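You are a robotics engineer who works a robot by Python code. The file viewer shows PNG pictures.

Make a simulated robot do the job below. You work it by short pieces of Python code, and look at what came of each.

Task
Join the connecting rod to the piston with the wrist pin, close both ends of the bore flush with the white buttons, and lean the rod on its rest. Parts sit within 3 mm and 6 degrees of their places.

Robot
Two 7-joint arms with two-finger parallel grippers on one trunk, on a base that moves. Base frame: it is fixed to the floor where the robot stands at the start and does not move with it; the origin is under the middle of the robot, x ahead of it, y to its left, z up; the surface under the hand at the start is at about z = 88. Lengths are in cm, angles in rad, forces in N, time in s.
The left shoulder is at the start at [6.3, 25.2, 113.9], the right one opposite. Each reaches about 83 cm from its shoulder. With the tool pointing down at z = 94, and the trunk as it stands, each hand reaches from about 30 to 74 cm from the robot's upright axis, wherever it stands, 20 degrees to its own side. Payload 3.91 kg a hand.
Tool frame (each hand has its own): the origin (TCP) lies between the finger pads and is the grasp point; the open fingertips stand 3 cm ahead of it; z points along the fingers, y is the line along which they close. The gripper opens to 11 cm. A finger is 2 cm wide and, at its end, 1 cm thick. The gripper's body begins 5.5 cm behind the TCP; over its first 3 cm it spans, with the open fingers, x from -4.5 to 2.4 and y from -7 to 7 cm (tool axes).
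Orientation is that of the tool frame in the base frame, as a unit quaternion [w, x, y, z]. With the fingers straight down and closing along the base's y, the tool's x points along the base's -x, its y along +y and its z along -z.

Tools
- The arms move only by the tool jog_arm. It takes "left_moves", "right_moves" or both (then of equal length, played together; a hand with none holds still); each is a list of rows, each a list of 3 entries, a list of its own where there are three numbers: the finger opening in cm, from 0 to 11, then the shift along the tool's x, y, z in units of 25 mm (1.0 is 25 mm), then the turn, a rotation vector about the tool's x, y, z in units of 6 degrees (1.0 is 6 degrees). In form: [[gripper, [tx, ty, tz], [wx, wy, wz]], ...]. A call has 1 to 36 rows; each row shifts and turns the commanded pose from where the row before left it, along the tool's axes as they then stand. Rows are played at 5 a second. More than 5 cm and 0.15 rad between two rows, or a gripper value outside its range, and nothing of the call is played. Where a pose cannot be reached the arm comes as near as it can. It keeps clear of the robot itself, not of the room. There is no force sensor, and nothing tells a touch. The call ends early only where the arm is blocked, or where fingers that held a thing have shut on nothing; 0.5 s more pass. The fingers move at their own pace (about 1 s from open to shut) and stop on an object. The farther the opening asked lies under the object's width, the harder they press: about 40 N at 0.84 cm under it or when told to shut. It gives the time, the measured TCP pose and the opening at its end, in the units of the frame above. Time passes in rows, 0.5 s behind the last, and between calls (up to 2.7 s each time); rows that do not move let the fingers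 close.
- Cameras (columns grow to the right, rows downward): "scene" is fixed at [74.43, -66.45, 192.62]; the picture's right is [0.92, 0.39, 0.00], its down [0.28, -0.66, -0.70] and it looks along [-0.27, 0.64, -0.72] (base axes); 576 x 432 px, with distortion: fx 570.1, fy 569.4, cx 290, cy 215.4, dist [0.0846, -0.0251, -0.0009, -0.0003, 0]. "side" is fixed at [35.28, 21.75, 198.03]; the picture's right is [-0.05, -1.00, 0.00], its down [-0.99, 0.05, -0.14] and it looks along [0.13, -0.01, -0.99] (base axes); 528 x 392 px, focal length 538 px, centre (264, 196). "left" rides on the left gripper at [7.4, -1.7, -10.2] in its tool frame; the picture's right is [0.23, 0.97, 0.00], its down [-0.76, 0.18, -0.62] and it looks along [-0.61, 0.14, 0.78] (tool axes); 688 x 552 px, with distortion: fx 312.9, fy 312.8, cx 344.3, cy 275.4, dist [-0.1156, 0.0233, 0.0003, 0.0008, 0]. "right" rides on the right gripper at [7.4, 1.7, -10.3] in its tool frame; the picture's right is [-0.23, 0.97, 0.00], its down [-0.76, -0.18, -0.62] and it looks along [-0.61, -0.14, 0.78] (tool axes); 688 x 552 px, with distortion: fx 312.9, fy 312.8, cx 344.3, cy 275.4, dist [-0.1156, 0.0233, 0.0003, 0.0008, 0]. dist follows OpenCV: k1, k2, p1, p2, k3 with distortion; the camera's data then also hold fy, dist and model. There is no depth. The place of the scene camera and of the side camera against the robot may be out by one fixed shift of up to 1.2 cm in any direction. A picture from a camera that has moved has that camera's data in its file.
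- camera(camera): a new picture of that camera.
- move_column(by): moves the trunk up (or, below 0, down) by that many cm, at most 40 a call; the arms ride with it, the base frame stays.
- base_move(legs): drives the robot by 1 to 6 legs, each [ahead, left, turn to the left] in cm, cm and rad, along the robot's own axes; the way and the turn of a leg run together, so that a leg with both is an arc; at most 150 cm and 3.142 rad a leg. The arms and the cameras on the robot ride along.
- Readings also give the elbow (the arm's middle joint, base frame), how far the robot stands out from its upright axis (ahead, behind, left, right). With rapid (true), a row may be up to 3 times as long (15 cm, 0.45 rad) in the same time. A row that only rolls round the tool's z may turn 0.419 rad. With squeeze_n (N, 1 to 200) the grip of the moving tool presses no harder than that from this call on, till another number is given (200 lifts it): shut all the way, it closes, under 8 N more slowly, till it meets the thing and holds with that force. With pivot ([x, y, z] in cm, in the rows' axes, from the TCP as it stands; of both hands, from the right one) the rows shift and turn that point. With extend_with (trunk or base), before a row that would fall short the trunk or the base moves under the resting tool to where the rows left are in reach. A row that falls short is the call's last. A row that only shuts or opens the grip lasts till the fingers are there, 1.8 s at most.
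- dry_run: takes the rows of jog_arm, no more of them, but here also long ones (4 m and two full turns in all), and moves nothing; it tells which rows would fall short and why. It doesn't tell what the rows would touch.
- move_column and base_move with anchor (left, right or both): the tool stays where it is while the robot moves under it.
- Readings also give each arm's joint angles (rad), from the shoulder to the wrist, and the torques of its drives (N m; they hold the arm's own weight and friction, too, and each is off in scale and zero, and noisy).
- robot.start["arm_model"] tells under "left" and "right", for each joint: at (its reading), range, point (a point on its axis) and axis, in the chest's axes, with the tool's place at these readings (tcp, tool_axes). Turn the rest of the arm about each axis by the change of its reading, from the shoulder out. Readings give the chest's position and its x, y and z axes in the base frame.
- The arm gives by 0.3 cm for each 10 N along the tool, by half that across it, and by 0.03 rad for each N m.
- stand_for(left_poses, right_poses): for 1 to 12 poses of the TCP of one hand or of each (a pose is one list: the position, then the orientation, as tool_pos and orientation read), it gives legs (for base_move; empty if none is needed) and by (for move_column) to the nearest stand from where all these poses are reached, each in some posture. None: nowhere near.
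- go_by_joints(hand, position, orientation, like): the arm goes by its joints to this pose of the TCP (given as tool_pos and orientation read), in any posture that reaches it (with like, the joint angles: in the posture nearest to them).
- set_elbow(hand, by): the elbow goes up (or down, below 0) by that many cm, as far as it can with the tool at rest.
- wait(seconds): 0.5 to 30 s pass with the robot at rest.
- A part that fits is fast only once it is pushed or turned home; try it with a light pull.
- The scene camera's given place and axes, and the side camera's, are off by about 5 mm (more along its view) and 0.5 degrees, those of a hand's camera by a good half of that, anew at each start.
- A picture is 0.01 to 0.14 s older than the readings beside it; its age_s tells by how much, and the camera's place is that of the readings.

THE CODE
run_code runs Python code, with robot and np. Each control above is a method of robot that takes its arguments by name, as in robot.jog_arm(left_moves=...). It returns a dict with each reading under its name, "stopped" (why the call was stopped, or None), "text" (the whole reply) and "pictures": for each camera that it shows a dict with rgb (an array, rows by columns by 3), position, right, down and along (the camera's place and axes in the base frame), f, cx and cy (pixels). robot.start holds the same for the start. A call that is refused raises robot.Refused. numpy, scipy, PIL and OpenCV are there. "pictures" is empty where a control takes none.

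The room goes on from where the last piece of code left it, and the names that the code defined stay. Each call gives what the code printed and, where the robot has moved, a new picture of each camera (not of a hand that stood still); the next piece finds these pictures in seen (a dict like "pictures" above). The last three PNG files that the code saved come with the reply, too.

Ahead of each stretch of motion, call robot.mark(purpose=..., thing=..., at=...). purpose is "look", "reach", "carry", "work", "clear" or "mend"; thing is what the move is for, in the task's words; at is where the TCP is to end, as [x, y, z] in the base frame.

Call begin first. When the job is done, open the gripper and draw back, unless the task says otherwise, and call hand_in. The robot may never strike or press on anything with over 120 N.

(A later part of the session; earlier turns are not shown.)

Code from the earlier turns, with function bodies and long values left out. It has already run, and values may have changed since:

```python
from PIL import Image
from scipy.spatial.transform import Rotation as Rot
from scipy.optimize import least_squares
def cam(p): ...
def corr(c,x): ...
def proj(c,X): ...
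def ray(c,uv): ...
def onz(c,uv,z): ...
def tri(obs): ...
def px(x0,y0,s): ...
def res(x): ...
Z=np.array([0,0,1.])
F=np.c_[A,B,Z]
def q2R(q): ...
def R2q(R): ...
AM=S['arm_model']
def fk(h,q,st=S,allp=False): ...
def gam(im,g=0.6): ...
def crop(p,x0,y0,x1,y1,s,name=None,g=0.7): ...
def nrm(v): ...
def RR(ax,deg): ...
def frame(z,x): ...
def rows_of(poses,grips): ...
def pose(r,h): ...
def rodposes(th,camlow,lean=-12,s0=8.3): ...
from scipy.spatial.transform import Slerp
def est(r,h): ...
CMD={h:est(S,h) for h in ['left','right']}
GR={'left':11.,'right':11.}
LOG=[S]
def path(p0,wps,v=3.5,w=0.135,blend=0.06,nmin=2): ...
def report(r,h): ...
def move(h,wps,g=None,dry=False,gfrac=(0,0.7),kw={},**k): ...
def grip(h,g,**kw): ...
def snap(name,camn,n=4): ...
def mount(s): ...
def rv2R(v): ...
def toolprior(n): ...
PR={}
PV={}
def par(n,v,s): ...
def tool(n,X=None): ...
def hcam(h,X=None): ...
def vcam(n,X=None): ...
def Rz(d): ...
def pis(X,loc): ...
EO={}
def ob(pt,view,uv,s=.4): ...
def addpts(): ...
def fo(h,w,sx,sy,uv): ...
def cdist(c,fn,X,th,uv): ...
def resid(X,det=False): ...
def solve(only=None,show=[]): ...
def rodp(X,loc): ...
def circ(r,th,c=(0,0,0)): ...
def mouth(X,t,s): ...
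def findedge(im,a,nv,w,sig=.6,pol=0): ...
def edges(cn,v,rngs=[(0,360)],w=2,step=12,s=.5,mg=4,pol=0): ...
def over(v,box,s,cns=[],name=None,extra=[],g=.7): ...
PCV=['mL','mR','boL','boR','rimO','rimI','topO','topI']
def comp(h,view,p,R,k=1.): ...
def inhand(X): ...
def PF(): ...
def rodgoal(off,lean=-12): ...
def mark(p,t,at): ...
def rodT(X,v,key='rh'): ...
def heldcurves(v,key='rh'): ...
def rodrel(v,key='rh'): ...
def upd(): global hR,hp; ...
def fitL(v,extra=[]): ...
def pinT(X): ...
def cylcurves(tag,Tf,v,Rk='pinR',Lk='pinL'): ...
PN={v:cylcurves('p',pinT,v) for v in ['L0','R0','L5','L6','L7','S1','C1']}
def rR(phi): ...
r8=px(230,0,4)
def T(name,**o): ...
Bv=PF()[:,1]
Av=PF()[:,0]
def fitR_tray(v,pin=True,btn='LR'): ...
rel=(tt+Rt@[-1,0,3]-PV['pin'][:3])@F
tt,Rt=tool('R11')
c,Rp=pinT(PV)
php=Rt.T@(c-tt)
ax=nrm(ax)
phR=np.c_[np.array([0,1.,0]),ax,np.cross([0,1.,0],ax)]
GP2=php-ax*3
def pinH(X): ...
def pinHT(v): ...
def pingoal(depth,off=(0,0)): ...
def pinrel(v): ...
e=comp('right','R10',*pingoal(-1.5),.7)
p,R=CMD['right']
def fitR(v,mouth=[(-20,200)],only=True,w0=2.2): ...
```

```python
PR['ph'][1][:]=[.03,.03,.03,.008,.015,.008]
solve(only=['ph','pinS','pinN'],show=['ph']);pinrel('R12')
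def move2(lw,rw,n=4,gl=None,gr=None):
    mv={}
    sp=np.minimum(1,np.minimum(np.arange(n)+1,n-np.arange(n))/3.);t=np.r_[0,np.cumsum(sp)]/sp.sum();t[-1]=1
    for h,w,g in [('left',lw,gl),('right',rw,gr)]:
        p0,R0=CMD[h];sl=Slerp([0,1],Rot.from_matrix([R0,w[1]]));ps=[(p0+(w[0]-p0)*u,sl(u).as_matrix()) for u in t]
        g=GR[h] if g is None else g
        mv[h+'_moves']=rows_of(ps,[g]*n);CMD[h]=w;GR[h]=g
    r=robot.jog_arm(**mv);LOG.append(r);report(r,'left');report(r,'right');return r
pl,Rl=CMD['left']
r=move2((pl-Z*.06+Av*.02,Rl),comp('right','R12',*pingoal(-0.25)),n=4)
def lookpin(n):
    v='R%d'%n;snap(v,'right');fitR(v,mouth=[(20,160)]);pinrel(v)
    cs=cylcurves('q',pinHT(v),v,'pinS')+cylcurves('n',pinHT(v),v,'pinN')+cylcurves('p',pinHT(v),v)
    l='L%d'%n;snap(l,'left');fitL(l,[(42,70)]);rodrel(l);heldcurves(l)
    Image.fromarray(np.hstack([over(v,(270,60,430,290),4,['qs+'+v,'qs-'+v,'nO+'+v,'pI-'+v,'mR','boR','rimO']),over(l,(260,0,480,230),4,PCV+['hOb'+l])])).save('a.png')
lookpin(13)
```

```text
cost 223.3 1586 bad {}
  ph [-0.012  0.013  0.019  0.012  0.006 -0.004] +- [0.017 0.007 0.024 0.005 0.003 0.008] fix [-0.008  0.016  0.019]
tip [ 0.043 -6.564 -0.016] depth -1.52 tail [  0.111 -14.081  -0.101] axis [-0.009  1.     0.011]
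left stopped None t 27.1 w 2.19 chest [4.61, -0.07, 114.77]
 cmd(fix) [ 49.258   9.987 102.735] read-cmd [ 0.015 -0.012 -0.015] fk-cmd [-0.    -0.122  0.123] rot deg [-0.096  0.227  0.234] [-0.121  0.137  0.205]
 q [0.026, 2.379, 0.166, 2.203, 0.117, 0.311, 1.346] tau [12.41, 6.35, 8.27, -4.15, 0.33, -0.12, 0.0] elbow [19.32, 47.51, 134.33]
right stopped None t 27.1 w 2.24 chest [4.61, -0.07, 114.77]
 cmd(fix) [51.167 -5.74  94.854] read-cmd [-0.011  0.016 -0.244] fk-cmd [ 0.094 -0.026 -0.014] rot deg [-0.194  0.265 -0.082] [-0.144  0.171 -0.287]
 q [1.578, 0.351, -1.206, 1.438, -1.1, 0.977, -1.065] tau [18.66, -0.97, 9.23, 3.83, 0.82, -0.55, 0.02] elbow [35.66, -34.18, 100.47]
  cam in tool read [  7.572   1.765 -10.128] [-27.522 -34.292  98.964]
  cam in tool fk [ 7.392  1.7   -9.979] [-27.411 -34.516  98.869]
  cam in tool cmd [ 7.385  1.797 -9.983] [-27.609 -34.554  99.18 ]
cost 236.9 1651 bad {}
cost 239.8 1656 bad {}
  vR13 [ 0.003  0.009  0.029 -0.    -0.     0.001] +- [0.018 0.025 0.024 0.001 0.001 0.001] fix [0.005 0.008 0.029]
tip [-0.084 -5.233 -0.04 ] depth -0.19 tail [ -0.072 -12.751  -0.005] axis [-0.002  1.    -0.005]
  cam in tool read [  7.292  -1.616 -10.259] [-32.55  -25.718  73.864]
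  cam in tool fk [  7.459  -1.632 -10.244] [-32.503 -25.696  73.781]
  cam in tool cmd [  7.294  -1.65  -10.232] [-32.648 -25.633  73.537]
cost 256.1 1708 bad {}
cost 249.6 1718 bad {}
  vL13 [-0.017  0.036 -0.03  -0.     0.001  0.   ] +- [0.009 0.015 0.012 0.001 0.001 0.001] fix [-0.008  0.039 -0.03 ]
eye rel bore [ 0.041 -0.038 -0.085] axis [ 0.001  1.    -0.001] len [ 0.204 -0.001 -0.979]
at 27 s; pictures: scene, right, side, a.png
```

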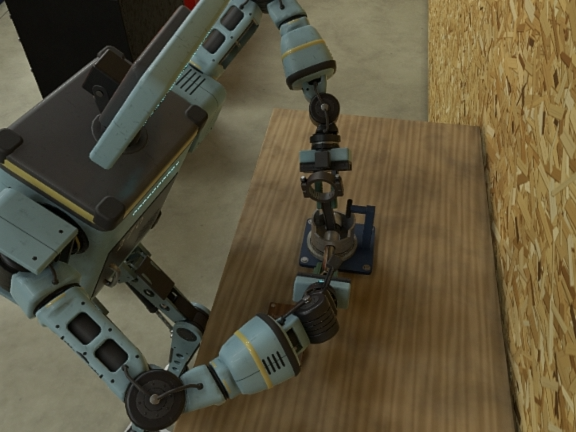

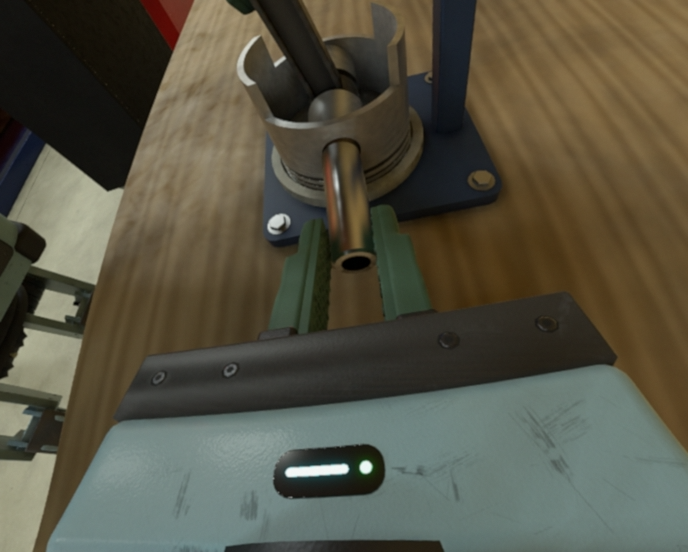

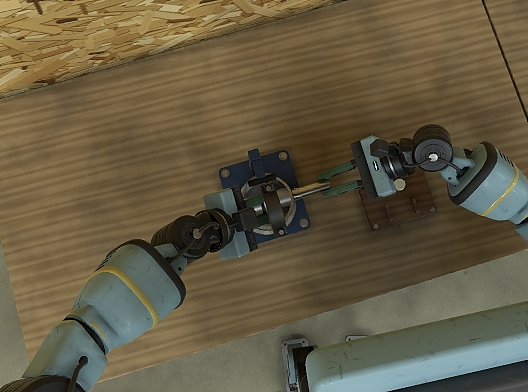

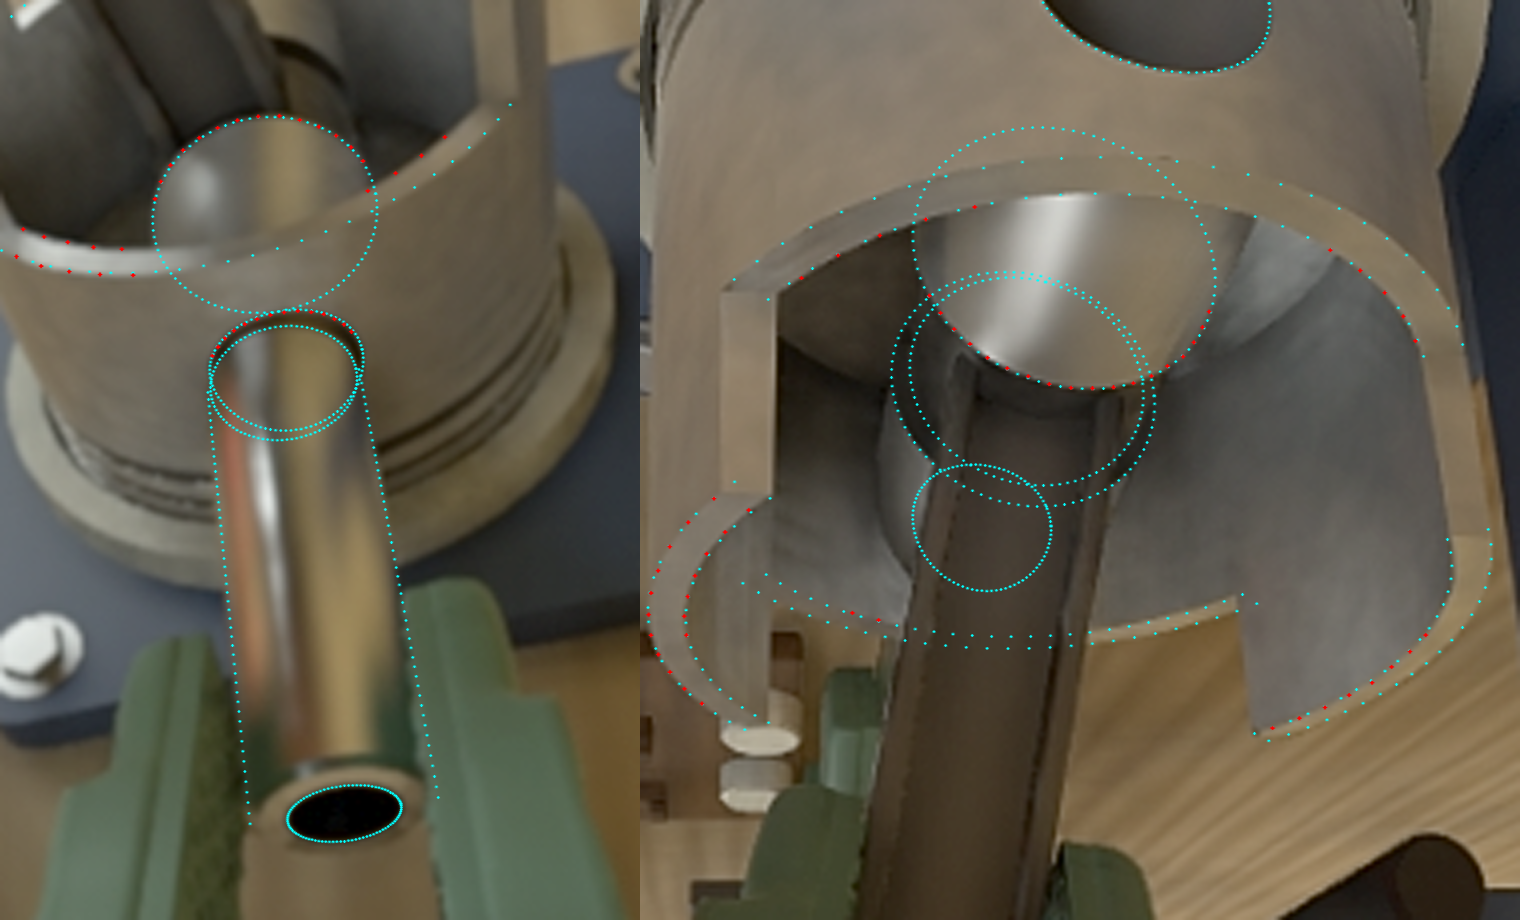

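```python
mark('work','wrist pin',pingoal(5.2)[0])
def move2p(lps,rps):
    mv={}
    for h,ps in [('left',lps),('right',rps)]:
        mv[h+'_moves']=rows_of([CMD[h]]+ps,[GR[h]]*len(ps));CMD[h]=ps[-1]
    r=robot.jog_arm(**mv);LOG.append(r);report(r,'left');report(r,'right');return r
pl,Rl=CMD['left'];pr,Rr=CMD['right']
dl=Z*.06-Av*.025;dr=Av*.06+Z*.03
r=move2p([(pl+dl,Rl)]*4,[(pr+dr+Bv*d,Rr) for d in (.08,.3,.6,.9)])
lookpin(14)
```

```text
left stopped None t 28.3 w 2.19 chest [4.62, -0.07, 114.77]
 cmd(fix) [ 49.233   9.987 102.795] read-cmd [0.018 0.024 0.045] fk-cmd [ 0.024 -0.02   0.093] rot deg [-0.243  0.252  0.211] [-0.171  0.165  0.323]
 q [0.03, 2.377, 0.162, 2.204, 0.117, 0.312, 1.346] tau [12.63, 7.02, 7.9, -4.0, 0.34, -0.04, 0.07] elbow [19.34, 47.93, 134.54]
right stopped None t 28.3 w 2.24 chest [4.62, -0.07, 114.77]
 cmd(fix) [51.227 -4.84  94.884] read-cmd [ 0.12   0.109 -0.094] fk-cmd [ 0.052 -0.005  0.078] rot deg [-0.049  0.178 -0.115] [ 0.013  0.125 -0.264]
 q [1.581, 0.333, -1.211, 1.435, -1.108, 0.965, -1.054] tau [18.07, -1.07, 9.19, 3.94, 0.82, -0.55, 0.02] elbow [35.62, -33.4, 100.49]
  cam in tool read [  7.535   1.592 -10.118] [-27.523 -34.416  98.844]
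  cam in tool fk [ 7.44   1.685 -9.928] [-27.471 -34.587  98.762]
  cam in tool cmd [ 7.5    1.734 -9.973] [-27.539 -34.497  99.046]
cost 254.9 1777 bad {}
cost 262.3 1788 bad {}
  vR14 [-0.024 -0.051 -0.057 -0.     0.     0.   ] +- [0.017 0.024 0.024 0.001 0.001 0.001] fix [-0.035 -0.044 -0.057]
tip [-0.044 -4.312  0.041] depth 0.73 tail [ -0.032 -11.83    0.061] axis [-0.002  1.    -0.003]
  cam in tool read [  7.32   -1.718 -10.087] [-32.515 -25.806  73.828]
  cam in tool fk [  7.399  -1.71  -10.077] [-32.469 -25.966  73.774]
  cam in tool cmd [  7.332  -1.737 -10.107] [-32.707 -25.844  73.441]
cost 284.2 1831 bad {('boL', 'L14'): 2.0}
cost 274.8 1853 bad {}
  vL14 [-0.04   0.102 -0.033 -0.001  0.001  0.   ] +- [0.009 0.015 0.012 0.001 0.001 0.001] fix [-0.015  0.108 -0.033]
eye rel bore [-0.016  0.018 -0.047] axis [ 0.001  1.    -0.004] len [ 0.204 -0.004 -0.979]
at 28 s; pictures: scene, right, side, a.png
```

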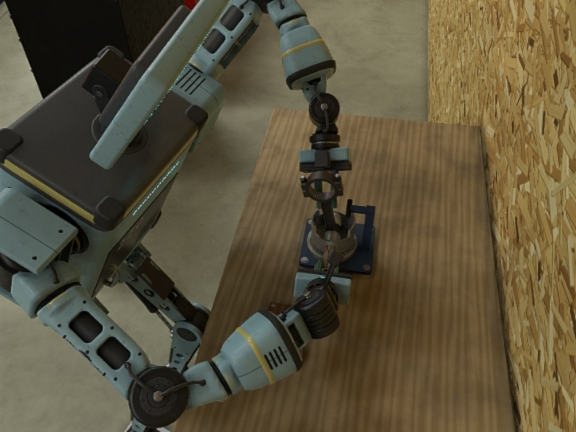

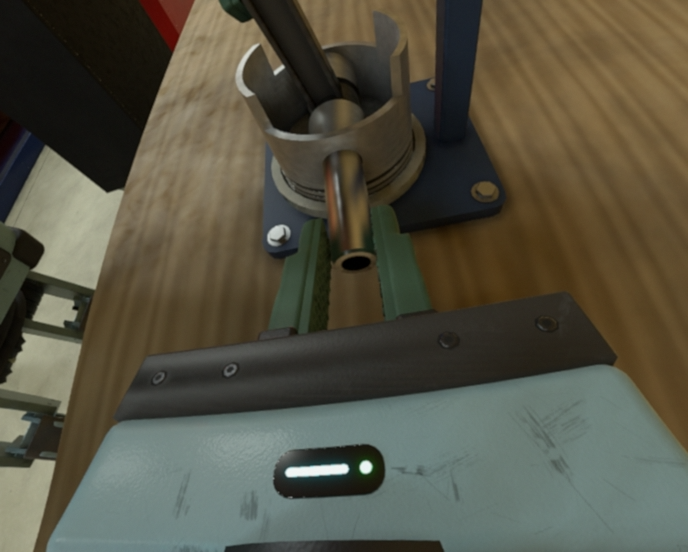

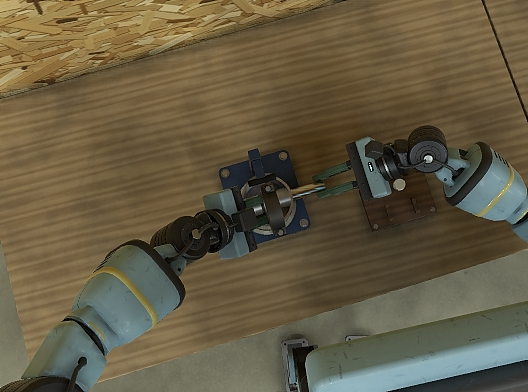

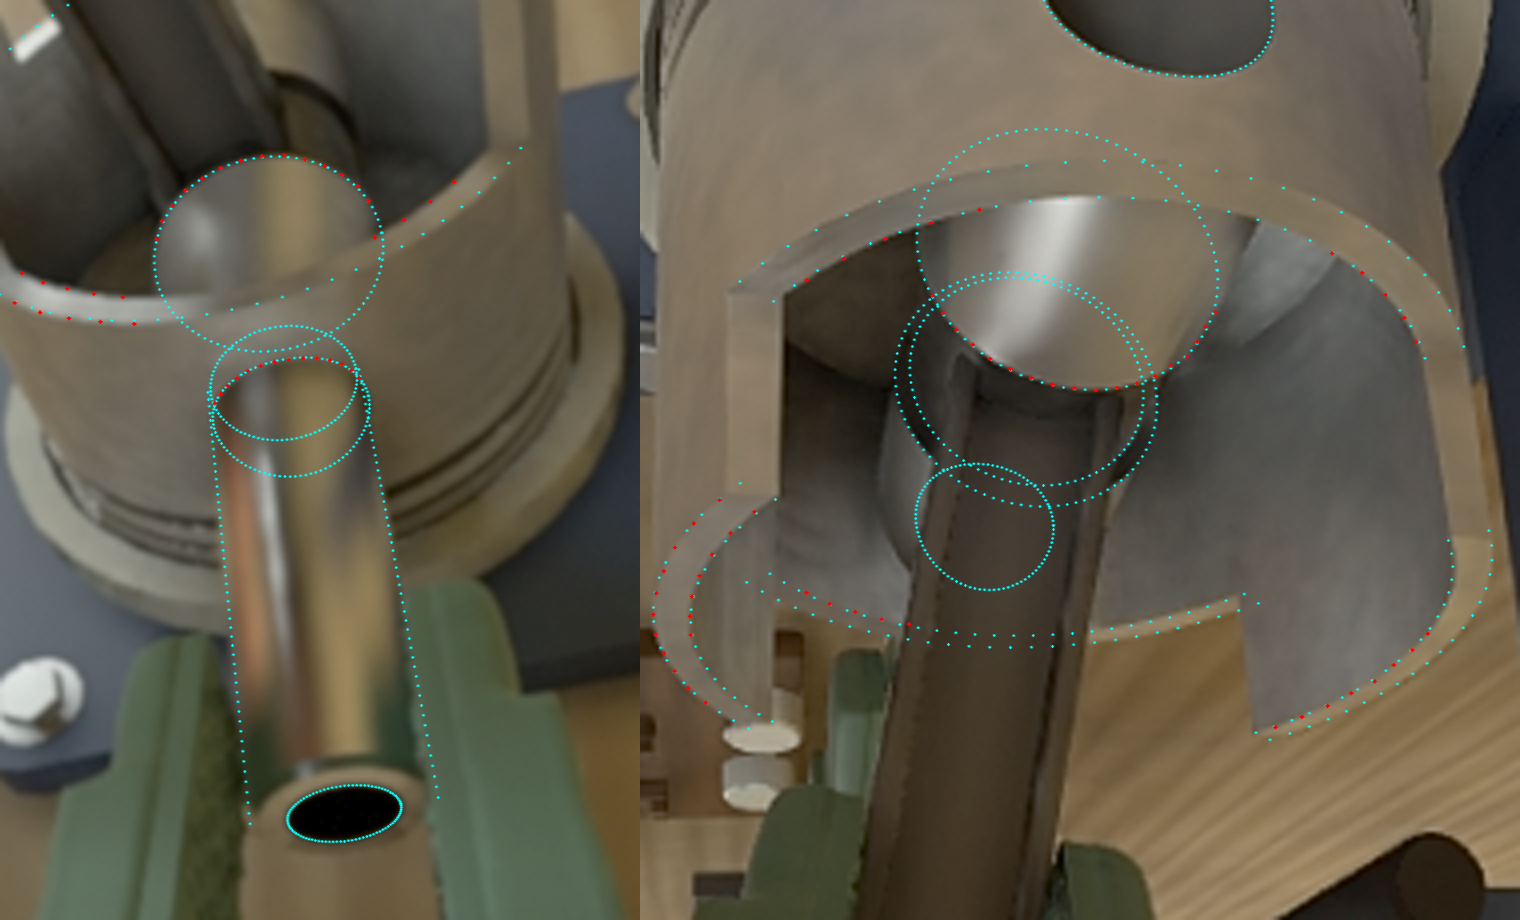

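```python
pr,Rr=CMD['right']
r=move('right',[(pr+Bv*3.7+Av*.03-Z*.03,Rr)],v=.6)
lookpin(15)
```

```text
right stopped None t 30.6 w 2.24 chest [4.54, -0.0, 114.8]
 cmd(fix) [51.258 -1.14  94.854] read-cmd [ 0.098 -0.144  0.006] fk-cmd [ 0.11  -0.104 -0.018] rot deg [-0.163  0.167 -0.229] [-0.247  0.189 -0.28 ]
 q [1.6, 0.26, -1.253, 1.405, -1.131, 0.915, -1.019] tau [18.43, -2.73, 10.03, 4.18, 0.9, -0.78, 0.04] elbow [36.72, -30.92, 100.92]
  cam in tool read [  7.622   1.66  -10.07 ] [-27.305 -34.623  98.749]
  cam in tool fk [  7.614   1.65  -10.126] [-27.214 -34.58   98.709]
  cam in tool cmd [  7.588   1.768 -10.184] [-27.49  -34.708  99.011]
cost 298.9 1913 bad {('mR', 'R15'): 1.9}
cost 287.7 1919 bad {}
  vR15 [-0.004  0.012 -0.133 -0.     0.    -0.   ] +- [0.015 0.018 0.021 0.001 0.001 0.001] fix [-0.001  0.013 -0.133]
tip [ 0.037 -0.745 -0.015] depth 4.3 tail [ 0.049 -8.263  0.022] axis [-0.002  1.    -0.005]
  cam in tool read [  7.323  -1.715 -10.076] [-32.502 -25.848  73.792]
  cam in tool fk [  7.273  -1.658 -10.089] [-32.56  -25.849  73.714]
  cam in tool cmd [  7.339  -1.739 -10.1  ] [-32.816 -25.823  73.503]
cost 297.2 1973 bad {}
cost 299.1 1984 bad {}
  vL15 [-0.023  0.083 -0.    -0.001  0.001  0.   ] +- [0.009 0.015 0.012 0.001 0.001 0.001] fix [-0.003  0.086 -0.   ]
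eye rel bore [ 0.01   0.01  -0.031] axis [ 0.001  1.    -0.005] len [ 0.206 -0.005 -0.979]
at 31 s; pictures: scene, right, side, a.png
```

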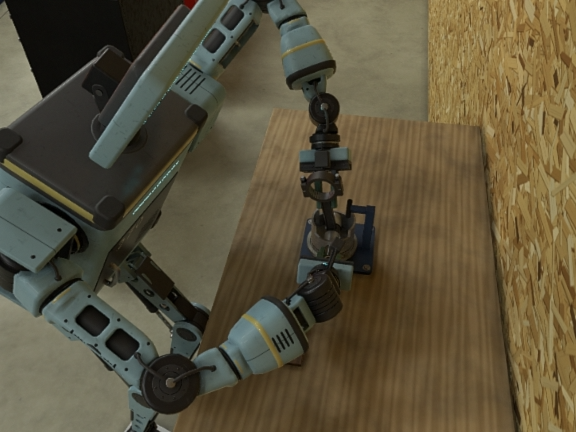

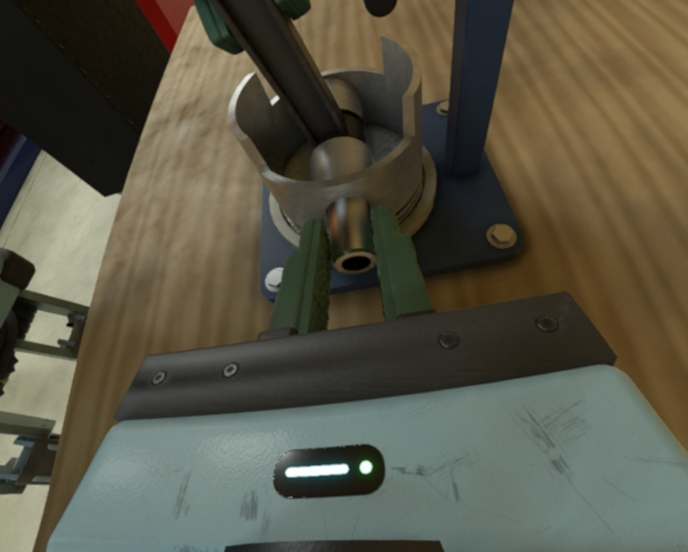

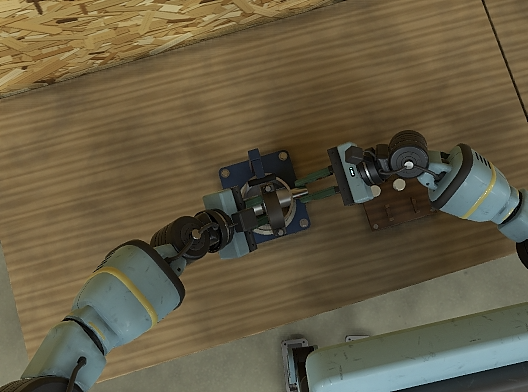

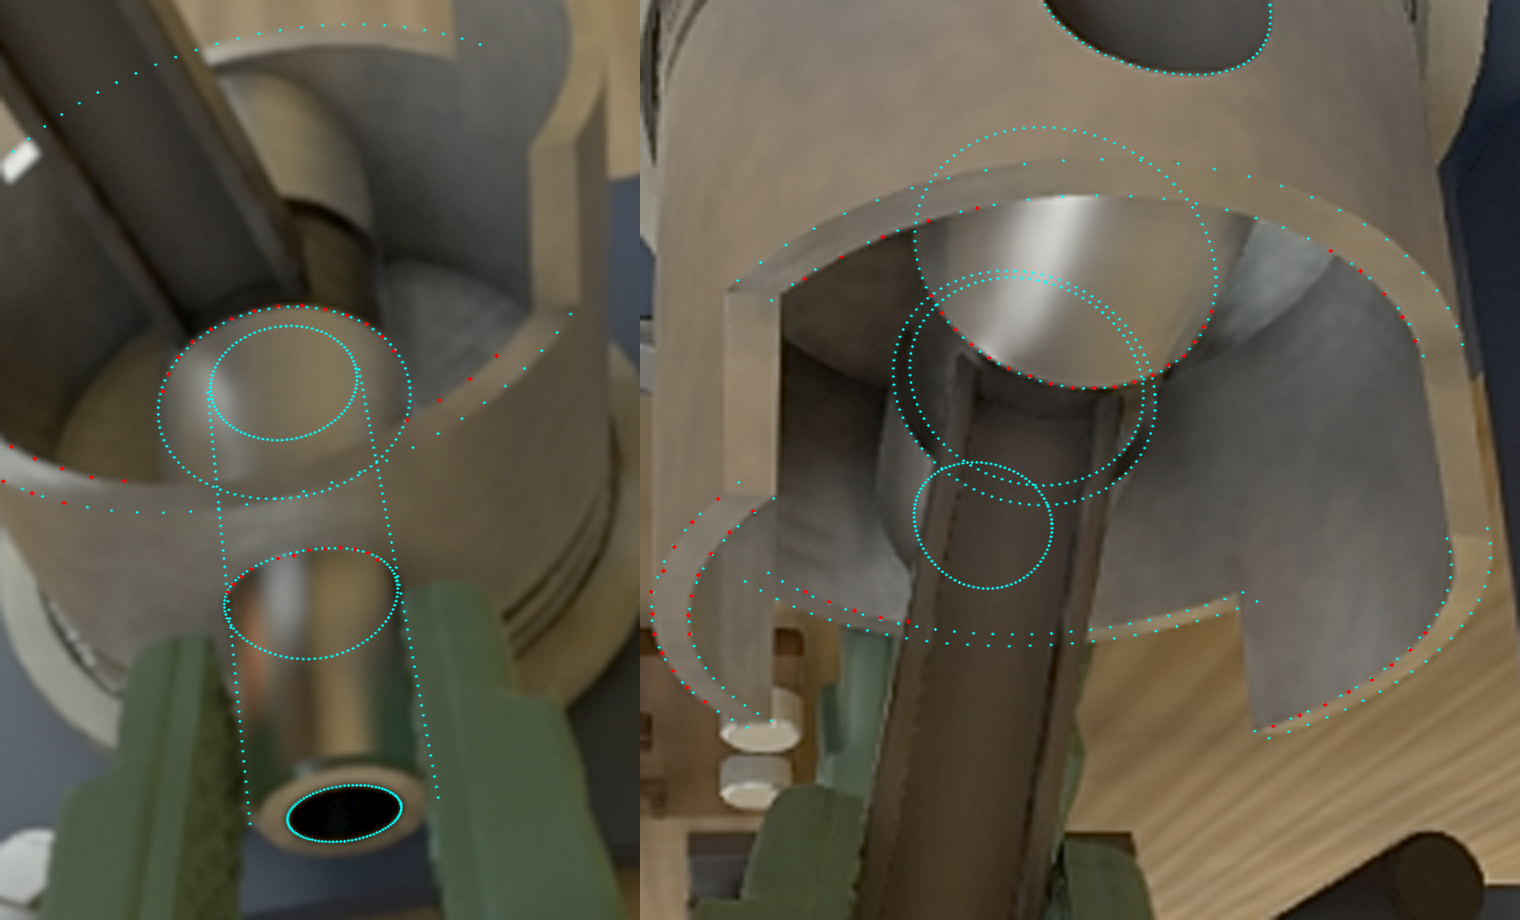

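```python
pr,Rr=CMD['right']
r=move('right',[(pr+Bv*0.95,Rr)],v=.6)
r=grip('right',3.0)
tail=-PV['pR'][0]+5.27-2*PV['pinL'][0]
def tipgoal(b,R,z=0,a=0): return PV['pis'][:3]+PF()@[a,b,z]-R@[1,0,3],R
R25=rR(25)
e=comp('right','R15',*tipgoal(tail-.55,R25));pr,Rr=CMD['right']
mark('reach','wrist pin',e[0])
r=move('right',[e],v=1.5)
r=grip('right',0)
snap('R16','right');fitR('R16',mouth=[(20,160)])
def tiprel(v):
    t,R=tool(v);x=(t+R@[1,0,3]-PV['pis'][:3])@PF();print('finger edge',x);return x
tiprel('R16')
def pinin(v,guess,rng=[(0,360)],w=2):
    par('pb'+v,guess,1)
    Tf=lambda X:(pis(X,[0,X['pb'+v][0]+X['pinL'][0],0])[0],Rz(X['pis'][3]))
    cs=cylcurves('p',Tf,v);edges('pI-'+v,v,rng,w=w,step=10);solve(only=['pb'+v],show=['pb'+v]);return cs
pinin('R16',tail,[(40,140)])
over('R16',(270,100,430,290),6,['pI-R16','pO-R16','mR'],'a.png');
```

```text
right stopped None t 31.6 w 2.24 chest [4.53, -0.0, 114.79]
 cmd(fix) [51.258 -0.19  94.854] read-cmd [ 0.003 -0.01  -0.044] fk-cmd [ 0.082 -0.075 -0.061] rot deg [-0.152  0.253 -0.365] [-0.165  0.321 -0.262]
 q [1.602, 0.239, -1.26, 1.396, -1.138, 0.904, -1.009] tau [19.41, -2.86, 9.72, 4.05, 0.84, -0.77, 0.02] elbow [36.44, -30.31, 100.66]
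right stopped None t 32.2 w 3.03 chest [4.53, -0.0, 114.8]
 cmd(fix) [51.258 -0.19  94.854] read-cmd [ 0.039  0.012 -0.024] fk-cmd [ 0.038  0.003 -0.051] rot deg [-0.271  0.205 -0.12 ] [-0.196  0.264 -0.072]
 q [1.602, 0.237, -1.26, 1.395, -1.138, 0.906, -1.011] tau [17.39, -1.59, 8.76, 3.62, 0.64, -0.4, -0.07] elbow [36.8, -30.05, 100.99]
right stopped None t 33.5 w 3.03 chest [4.53, -0.01, 114.8]
 cmd(fix) [51.234 -2.865 93.474] read-cmd [ 0.066 -0.124  0.016] fk-cmd [ 0.1   -0.092  0.051] rot deg [-0.005  0.125 -0.255] [ 0.018  0.024 -0.324]
 q [1.564, 0.288, -1.232, 1.395, -1.112, 0.942, -1.089] tau [17.62, -1.83, 8.47, 3.79, 0.68, -0.26, -0.04] elbow [35.72, -31.87, 100.1]
right stopped None t 34.3 w 0.0 chest [4.53, -0.0, 114.8]
 cmd(fix) [51.234 -2.865 93.474] read-cmd [ 0.049 -0.11   0.006] fk-cmd [ 0.118 -0.084  0.059] rot deg [-0.043  0.173 -0.331] [ 0.044  0.003 -0.372]
 q [1.564, 0.288, -1.232, 1.395, -1.112, 0.941, -1.089] tau [18.06, -2.2, 8.31, 3.66, 0.65, -0.35, 0.0] elbow [35.72, -31.87, 100.1]
  cam in tool read [  7.455   1.8   -10.041] [-27.315 -34.494  98.795]
  cam in tool fk [  7.408   1.768 -10.029] [-27.284 -34.693  98.871]
  cam in tool cmd [  7.413   1.847 -10.145] [-27.447 -34.433  99.155]
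cost 320.6 2042 bad {('mR', 'R16'): 2.2}
cost 314.2 2052 bad {}
  vR16 [-0.013 -0.037 -0.059 -0.     0.001 -0.   ] +- [0.016 0.021 0.021 0.001 0.001 0.001] fix [-0.021 -0.033 -0.059]
finger edge [ 0.009 -7.864  0.047]
cost 315.8 2062 bad {}
  pbR16 [-7.383] +- [0.012]
at 34 s; pictures: scene, right, side, a.png
```

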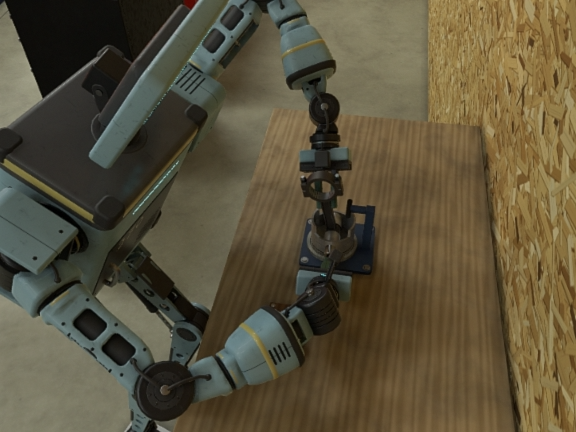

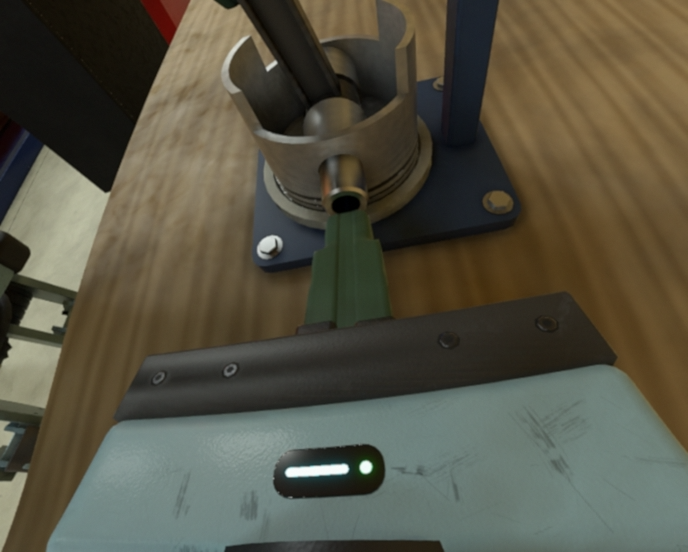

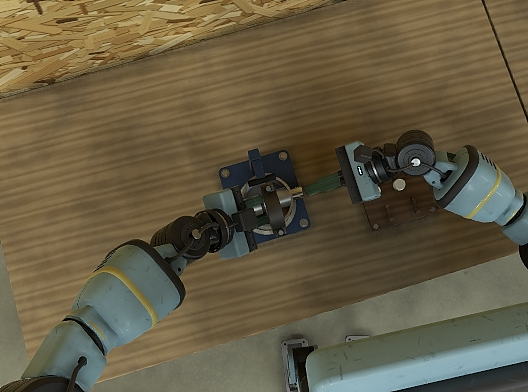

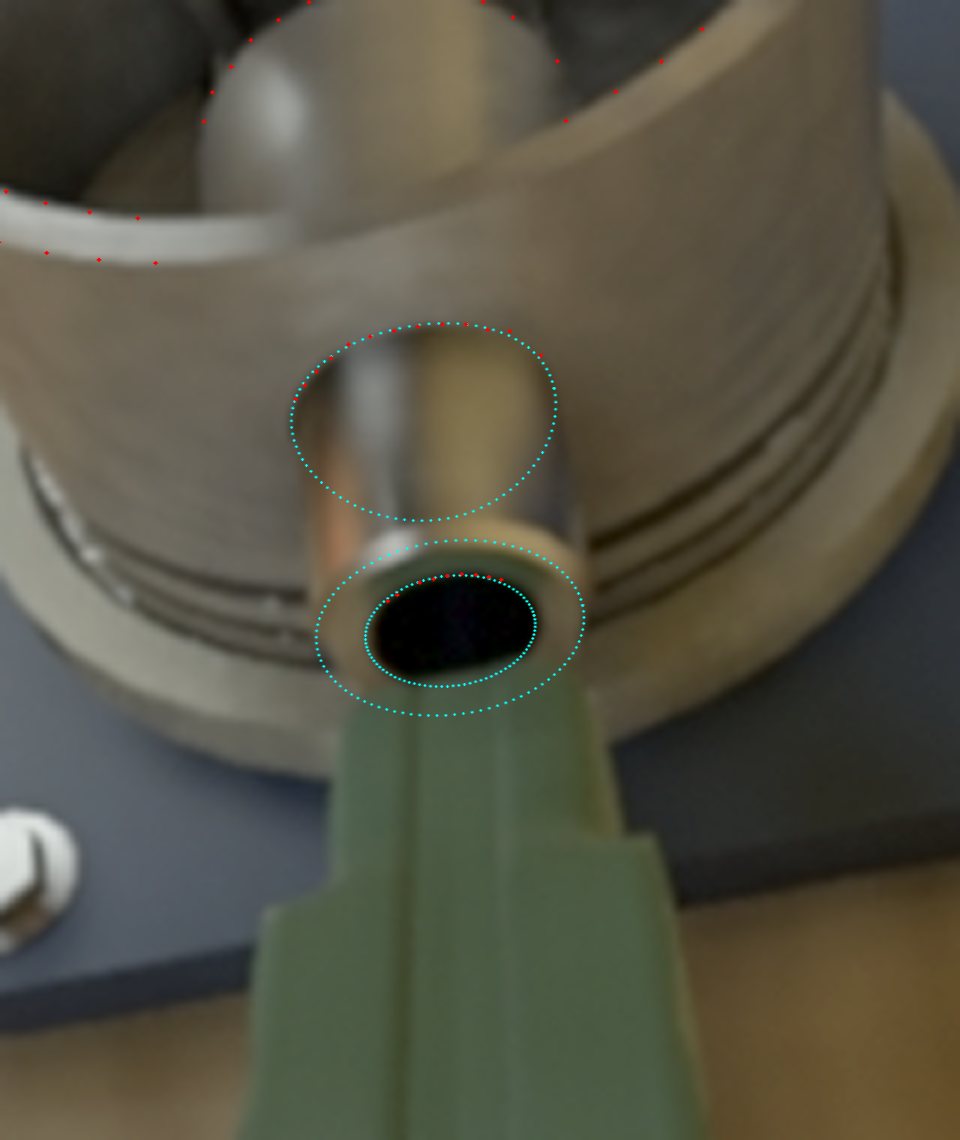

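```python
pr,Rr=CMD['right']
mark('work','wrist pin',pr+Bv*3.15)
r=move('right',[(pr+Bv*2.3,Rr)],v=.6)
snap('R17','right');fitR('R17',mouth=[(20,160)]);x=tiprel('R17')
pinin('R17',x[1],[(40,140)])
if x[1]>-5.72 and PV['pbR17'][0]>-5.85:
    r=move('right',[(pr+Bv*3.15,Rr)],v=.6)
    snap('R18','right');fitR('R18',mouth=[(20,160)]);x=tiprel('R18')
    pinin('R18',x[1],[(40,140)])
    over('R18',(270,100,430,290),6,['pI-R18','pO-R18','mR'],'a.png');
else: over('R17',(270,100,430,290),6,['pI-R17','pO-R17','mR'],'a.png');
report(r,'left')
```

```text
right stopped None t 35.9 w 0.0 chest [4.53, -0.01, 114.8]
 cmd(fix) [51.235 -0.565 93.474] read-cmd [-0.037  0.02  -0.054] fk-cmd [-0.003 -0.04   0.009] rot deg [-0.005  0.125 -0.255] [ 0.096  0.132 -0.34 ]
 q [1.569, 0.241, -1.25, 1.382, -1.134, 0.911, -1.061] tau [17.53, -2.69, 8.17, 3.6, 0.57, -0.4, 0.03] elbow [36.42, -30.29, 99.92]
  cam in tool read [  7.287   1.769 -10.244] [-27.327 -34.488  98.875]
  cam in tool fk [  7.275   1.743 -10.149] [-27.374 -34.609  98.792]
  cam in tool cmd [  7.241   1.728 -10.208] [-27.407 -34.415  99.151]
cost 327.1 2126 bad {}
cost 328.9 2131 bad {}
  vR17 [-0.002  0.021 -0.008 -0.     0.001 -0.001] +- [0.013 0.016 0.018 0.001 0.001 0.001] fix [ 0.004  0.021 -0.008]
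finger edge [-0.076 -5.497  0.019]
cost 329.0 2140 bad {}
  pbR17 [-5.591] +- [0.011] 
right stopped None t 36.9 w 0.0 chest [4.53, -0.01, 114.8]
 cmd(fix) [51.235  0.285 93.474] read-cmd [ 0.054 -0.121 -0.074] fk-cmd [ 0.015 -0.06  -0.016] rot deg [-0.005  0.125 -0.255] [ 0.08   0.175 -0.268]
 q [1.571, 0.222, -1.255, 1.372, -1.141, 0.904, -1.054] tau [17.86, -2.9, 8.55, 3.47, 0.61, -0.4, -0.06] elbow [36.28, -29.72, 99.66]
  cam in tool read [  7.448   1.64  -10.159] [-27.283 -34.363  98.889]
  cam in tool fk [  7.386   1.67  -10.18 ] [-27.377 -34.399  98.832]
  cam in tool cmd [  7.324   1.69  -10.243] [-27.364 -34.29   99.164]
cost 346.0 2203 bad {}
cost 341.7 2205 bad {}
  vR18 [ 0.002  0.056 -0.061 -0.     0.    -0.   ] +- [0.012 0.015 0.017 0.001 0.001 0.001] fix [ 0.015  0.054 -0.061]
finger edge [-0.04  -4.667 -0.012]
cost 349.0 2214 bad {}
  pbR18 [-4.708] +- [0.013] 
left stopped None t 36.9 w 2.19 chest [4.53, -0.01, 114.8]
 cmd(fix) [ 49.233   9.987 102.795] read-cmd [0.023 0.002 0.095] fk-cmd [-0.029  0.03   0.041] rot deg [-0.182  0.166  0.252] [-0.142  0.159  0.251]
 q [0.024, 2.377, 0.164, 2.203, 0.117, 0.311, 1.344] tau [12.85, 6.63, 8.0, -3.89, 0.33, -0.01, 0.06] elbow [19.16, 47.96, 134.54]
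at 37 s; pictures: scene, right, side, a.png
```

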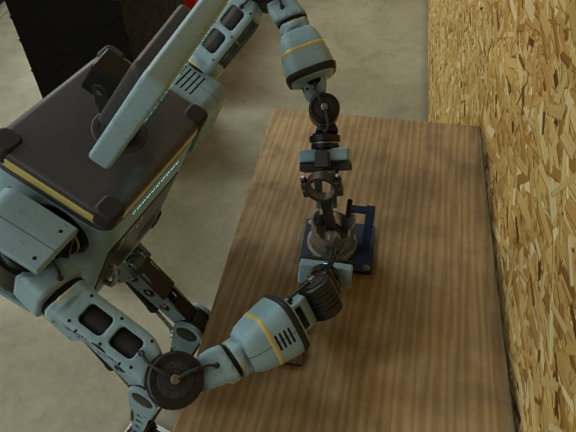

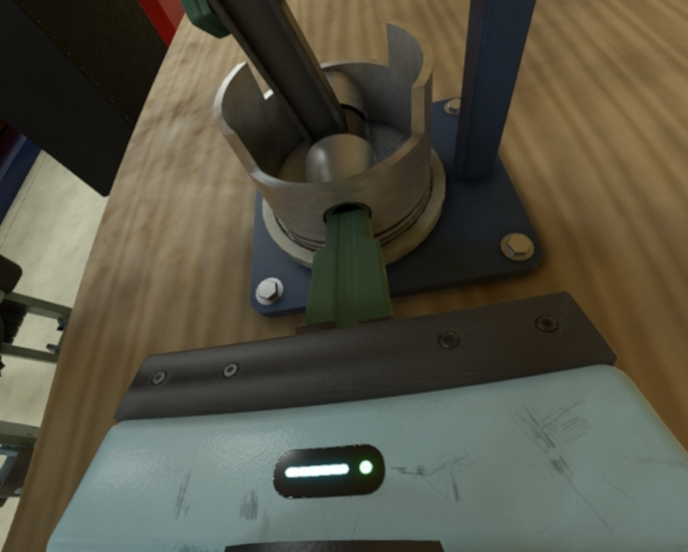

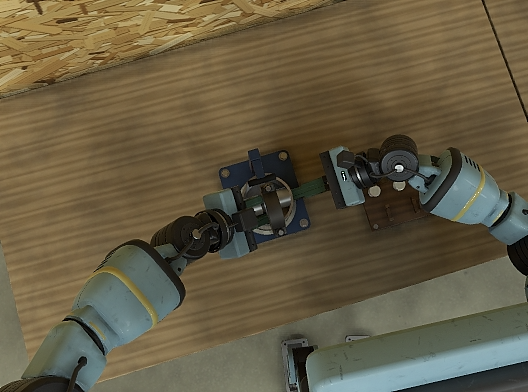

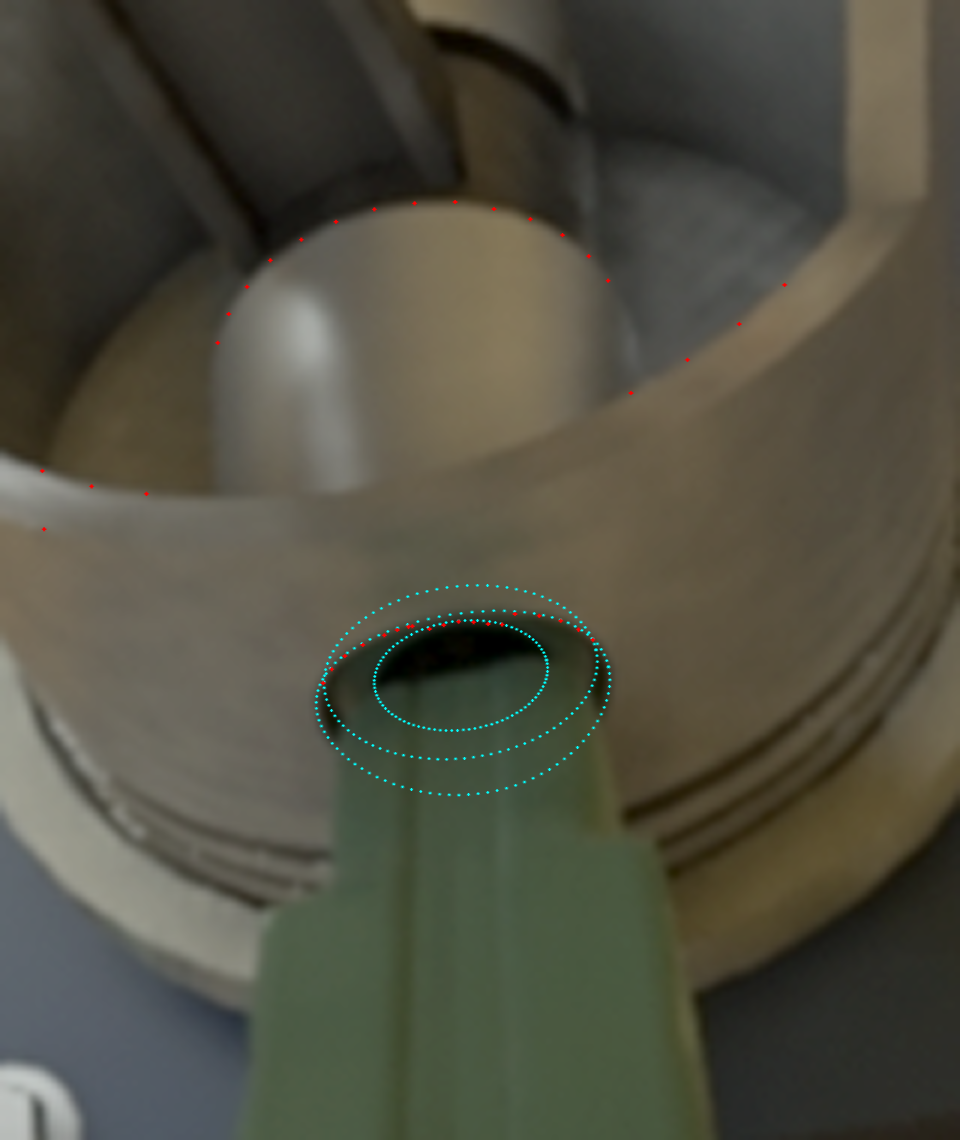

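```python
# prune old single-view fits to keep the solver quick
for k in list(EO):
    if k[1] in ('L12','L13','L14','L15','R14','R15','R16','R17','R18','R11'): del EO[k]
def btngrasp(top,hdeg,phi=20,e=.45,d=.46):
    h=Rz(PV['fix'][3]+hdeg)[:,0];t=np.radians(phi);R=frame(-Z*np.cos(t)-h*np.sin(t),h)
    corner=top+h*e-Z*(d+e*np.tan(t));return corner-R@[1,0,3],R
def ik(h,p,R,q0):
    rg=np.array(AM[h]['range'])
    def f(q):
        a,b=fk(h,q,LOG[-1]);return np.r_[a-p,20*Rot.from_matrix(b@R.T).as_rotvec(),.1*(q-q0)]
    s=least_squares(f,np.clip(q0,rg[:,0]+.01,rg[:,1]-.01),bounds=(rg[:,0],rg[:,1]));return s.x,np.linalg.norm(s.fun[:6])
R20=rR(20)
for hd in [90,120,150,180]:
    g=btngrasp(PV['pbtR'],hd);p,R=CMD['right']
    ps=[CMD['right'],(p-Bv*3,R),(g[0]+Z*4,g[1]),g,(g[0]+Z*4,g[1]),tipgoal(-8,R20,.45),tipgoal(-5,R20,.45)]
    print(hd,robot.dry_run(right_moves=rows_of(ps,[4]*9))['text'][:300],ik('right',*g,np.array(LOG[-1]['right_joint angles'])))
print(PV['btn'],PV['pbtR'],PV['pbtL'])
```

```text
90 every row is in reach (array([ 2.142,  0.201, -1.806,  1.574, -1.618,  1.672, -0.454]), np.float64(0.0006806631362449233))
120 every row is in reach (array([ 2.139,  0.279, -1.792,  1.743, -1.772,  1.59 , -0.864]), np.float64(0.0006439104032100136))
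150 every row is in reach (array([ 2.121,  0.386, -1.768,  1.879, -1.889,  1.467, -1.327]), np.float64(0.0006323658632199695))
180 every row is in reach (array([ 2.085,  0.501, -1.73 ,  1.947, -1.916,  1.313, -1.871]), np.float64(0.0006320639581079304))
[ 1.169 -0.045  1.011] [50.615 -7.149 90.201] [49.52  -1.936 90.18 ]
at 37 s; pictures: scene, side
```

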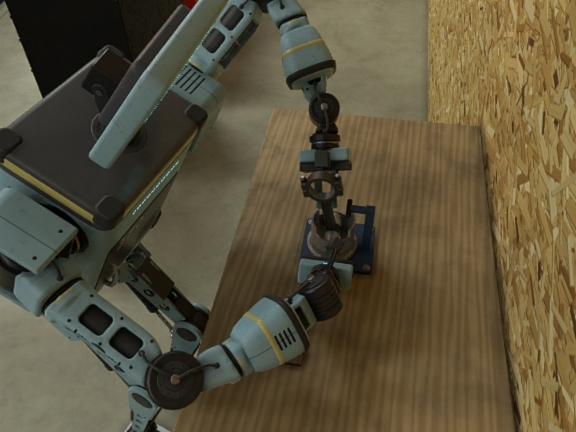

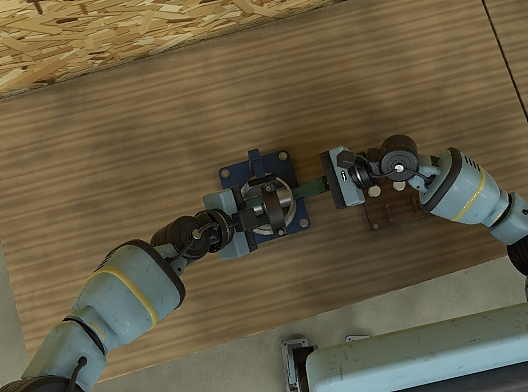

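```python
g=btngrasp(PV['pbtR']+Z*.05,90);p,R=CMD['right']
mark('reach','white button',g[0])
r=move('right',[(p-Bv*3.5+Z*.2,R),(g[0]+Z*2.5,g[1])],g=3.3,gfrac=(.2,.7),blend=.04,v=3)
snap('R19','right');snap('L19','left')
over('R19',(250,100,450,290),5,['btR','bbR','btL','bbL'],'a.png');
```

```text
right stopped None t 40.3 w 3.39 chest [4.52, -0.0, 114.8]
 cmd(fix) [ 47.465 -18.438  95.288] read-cmd [-0.029 -0.047  0.042] fk-cmd [-0.041  0.072  0.004] rot deg [-0.112 -0.168 -0.283] [-0.069 -0.132 -0.211]
 q [2.199, 0.202, -1.801, 1.58, -1.566, 1.688, -0.457] tau [17.8, 0.63, 8.44, -1.54, -0.03, 0.38, -0.05] elbow [39.43, -29.25, 118.72]
  cam in tool read [  7.486   1.719 -10.403] [-27.369 -34.458  98.651]
  cam in tool fk [  7.366   1.741 -10.393] [-27.396 -34.508  98.724]
  cam in tool cmd [  7.438   1.721 -10.414] [-27.438 -34.594  98.964]
  cam in tool read [  7.324  -1.711 -10.074] [-32.496 -25.891  73.767]
  cam in tool fk [  7.264  -1.634 -10.077] [-32.422 -25.881  73.822]
  cam in tool cmd [  7.282  -1.722 -10.126] [-32.703 -25.836  73.459]
at 40 s; pictures: scene, right, side, a.png
```

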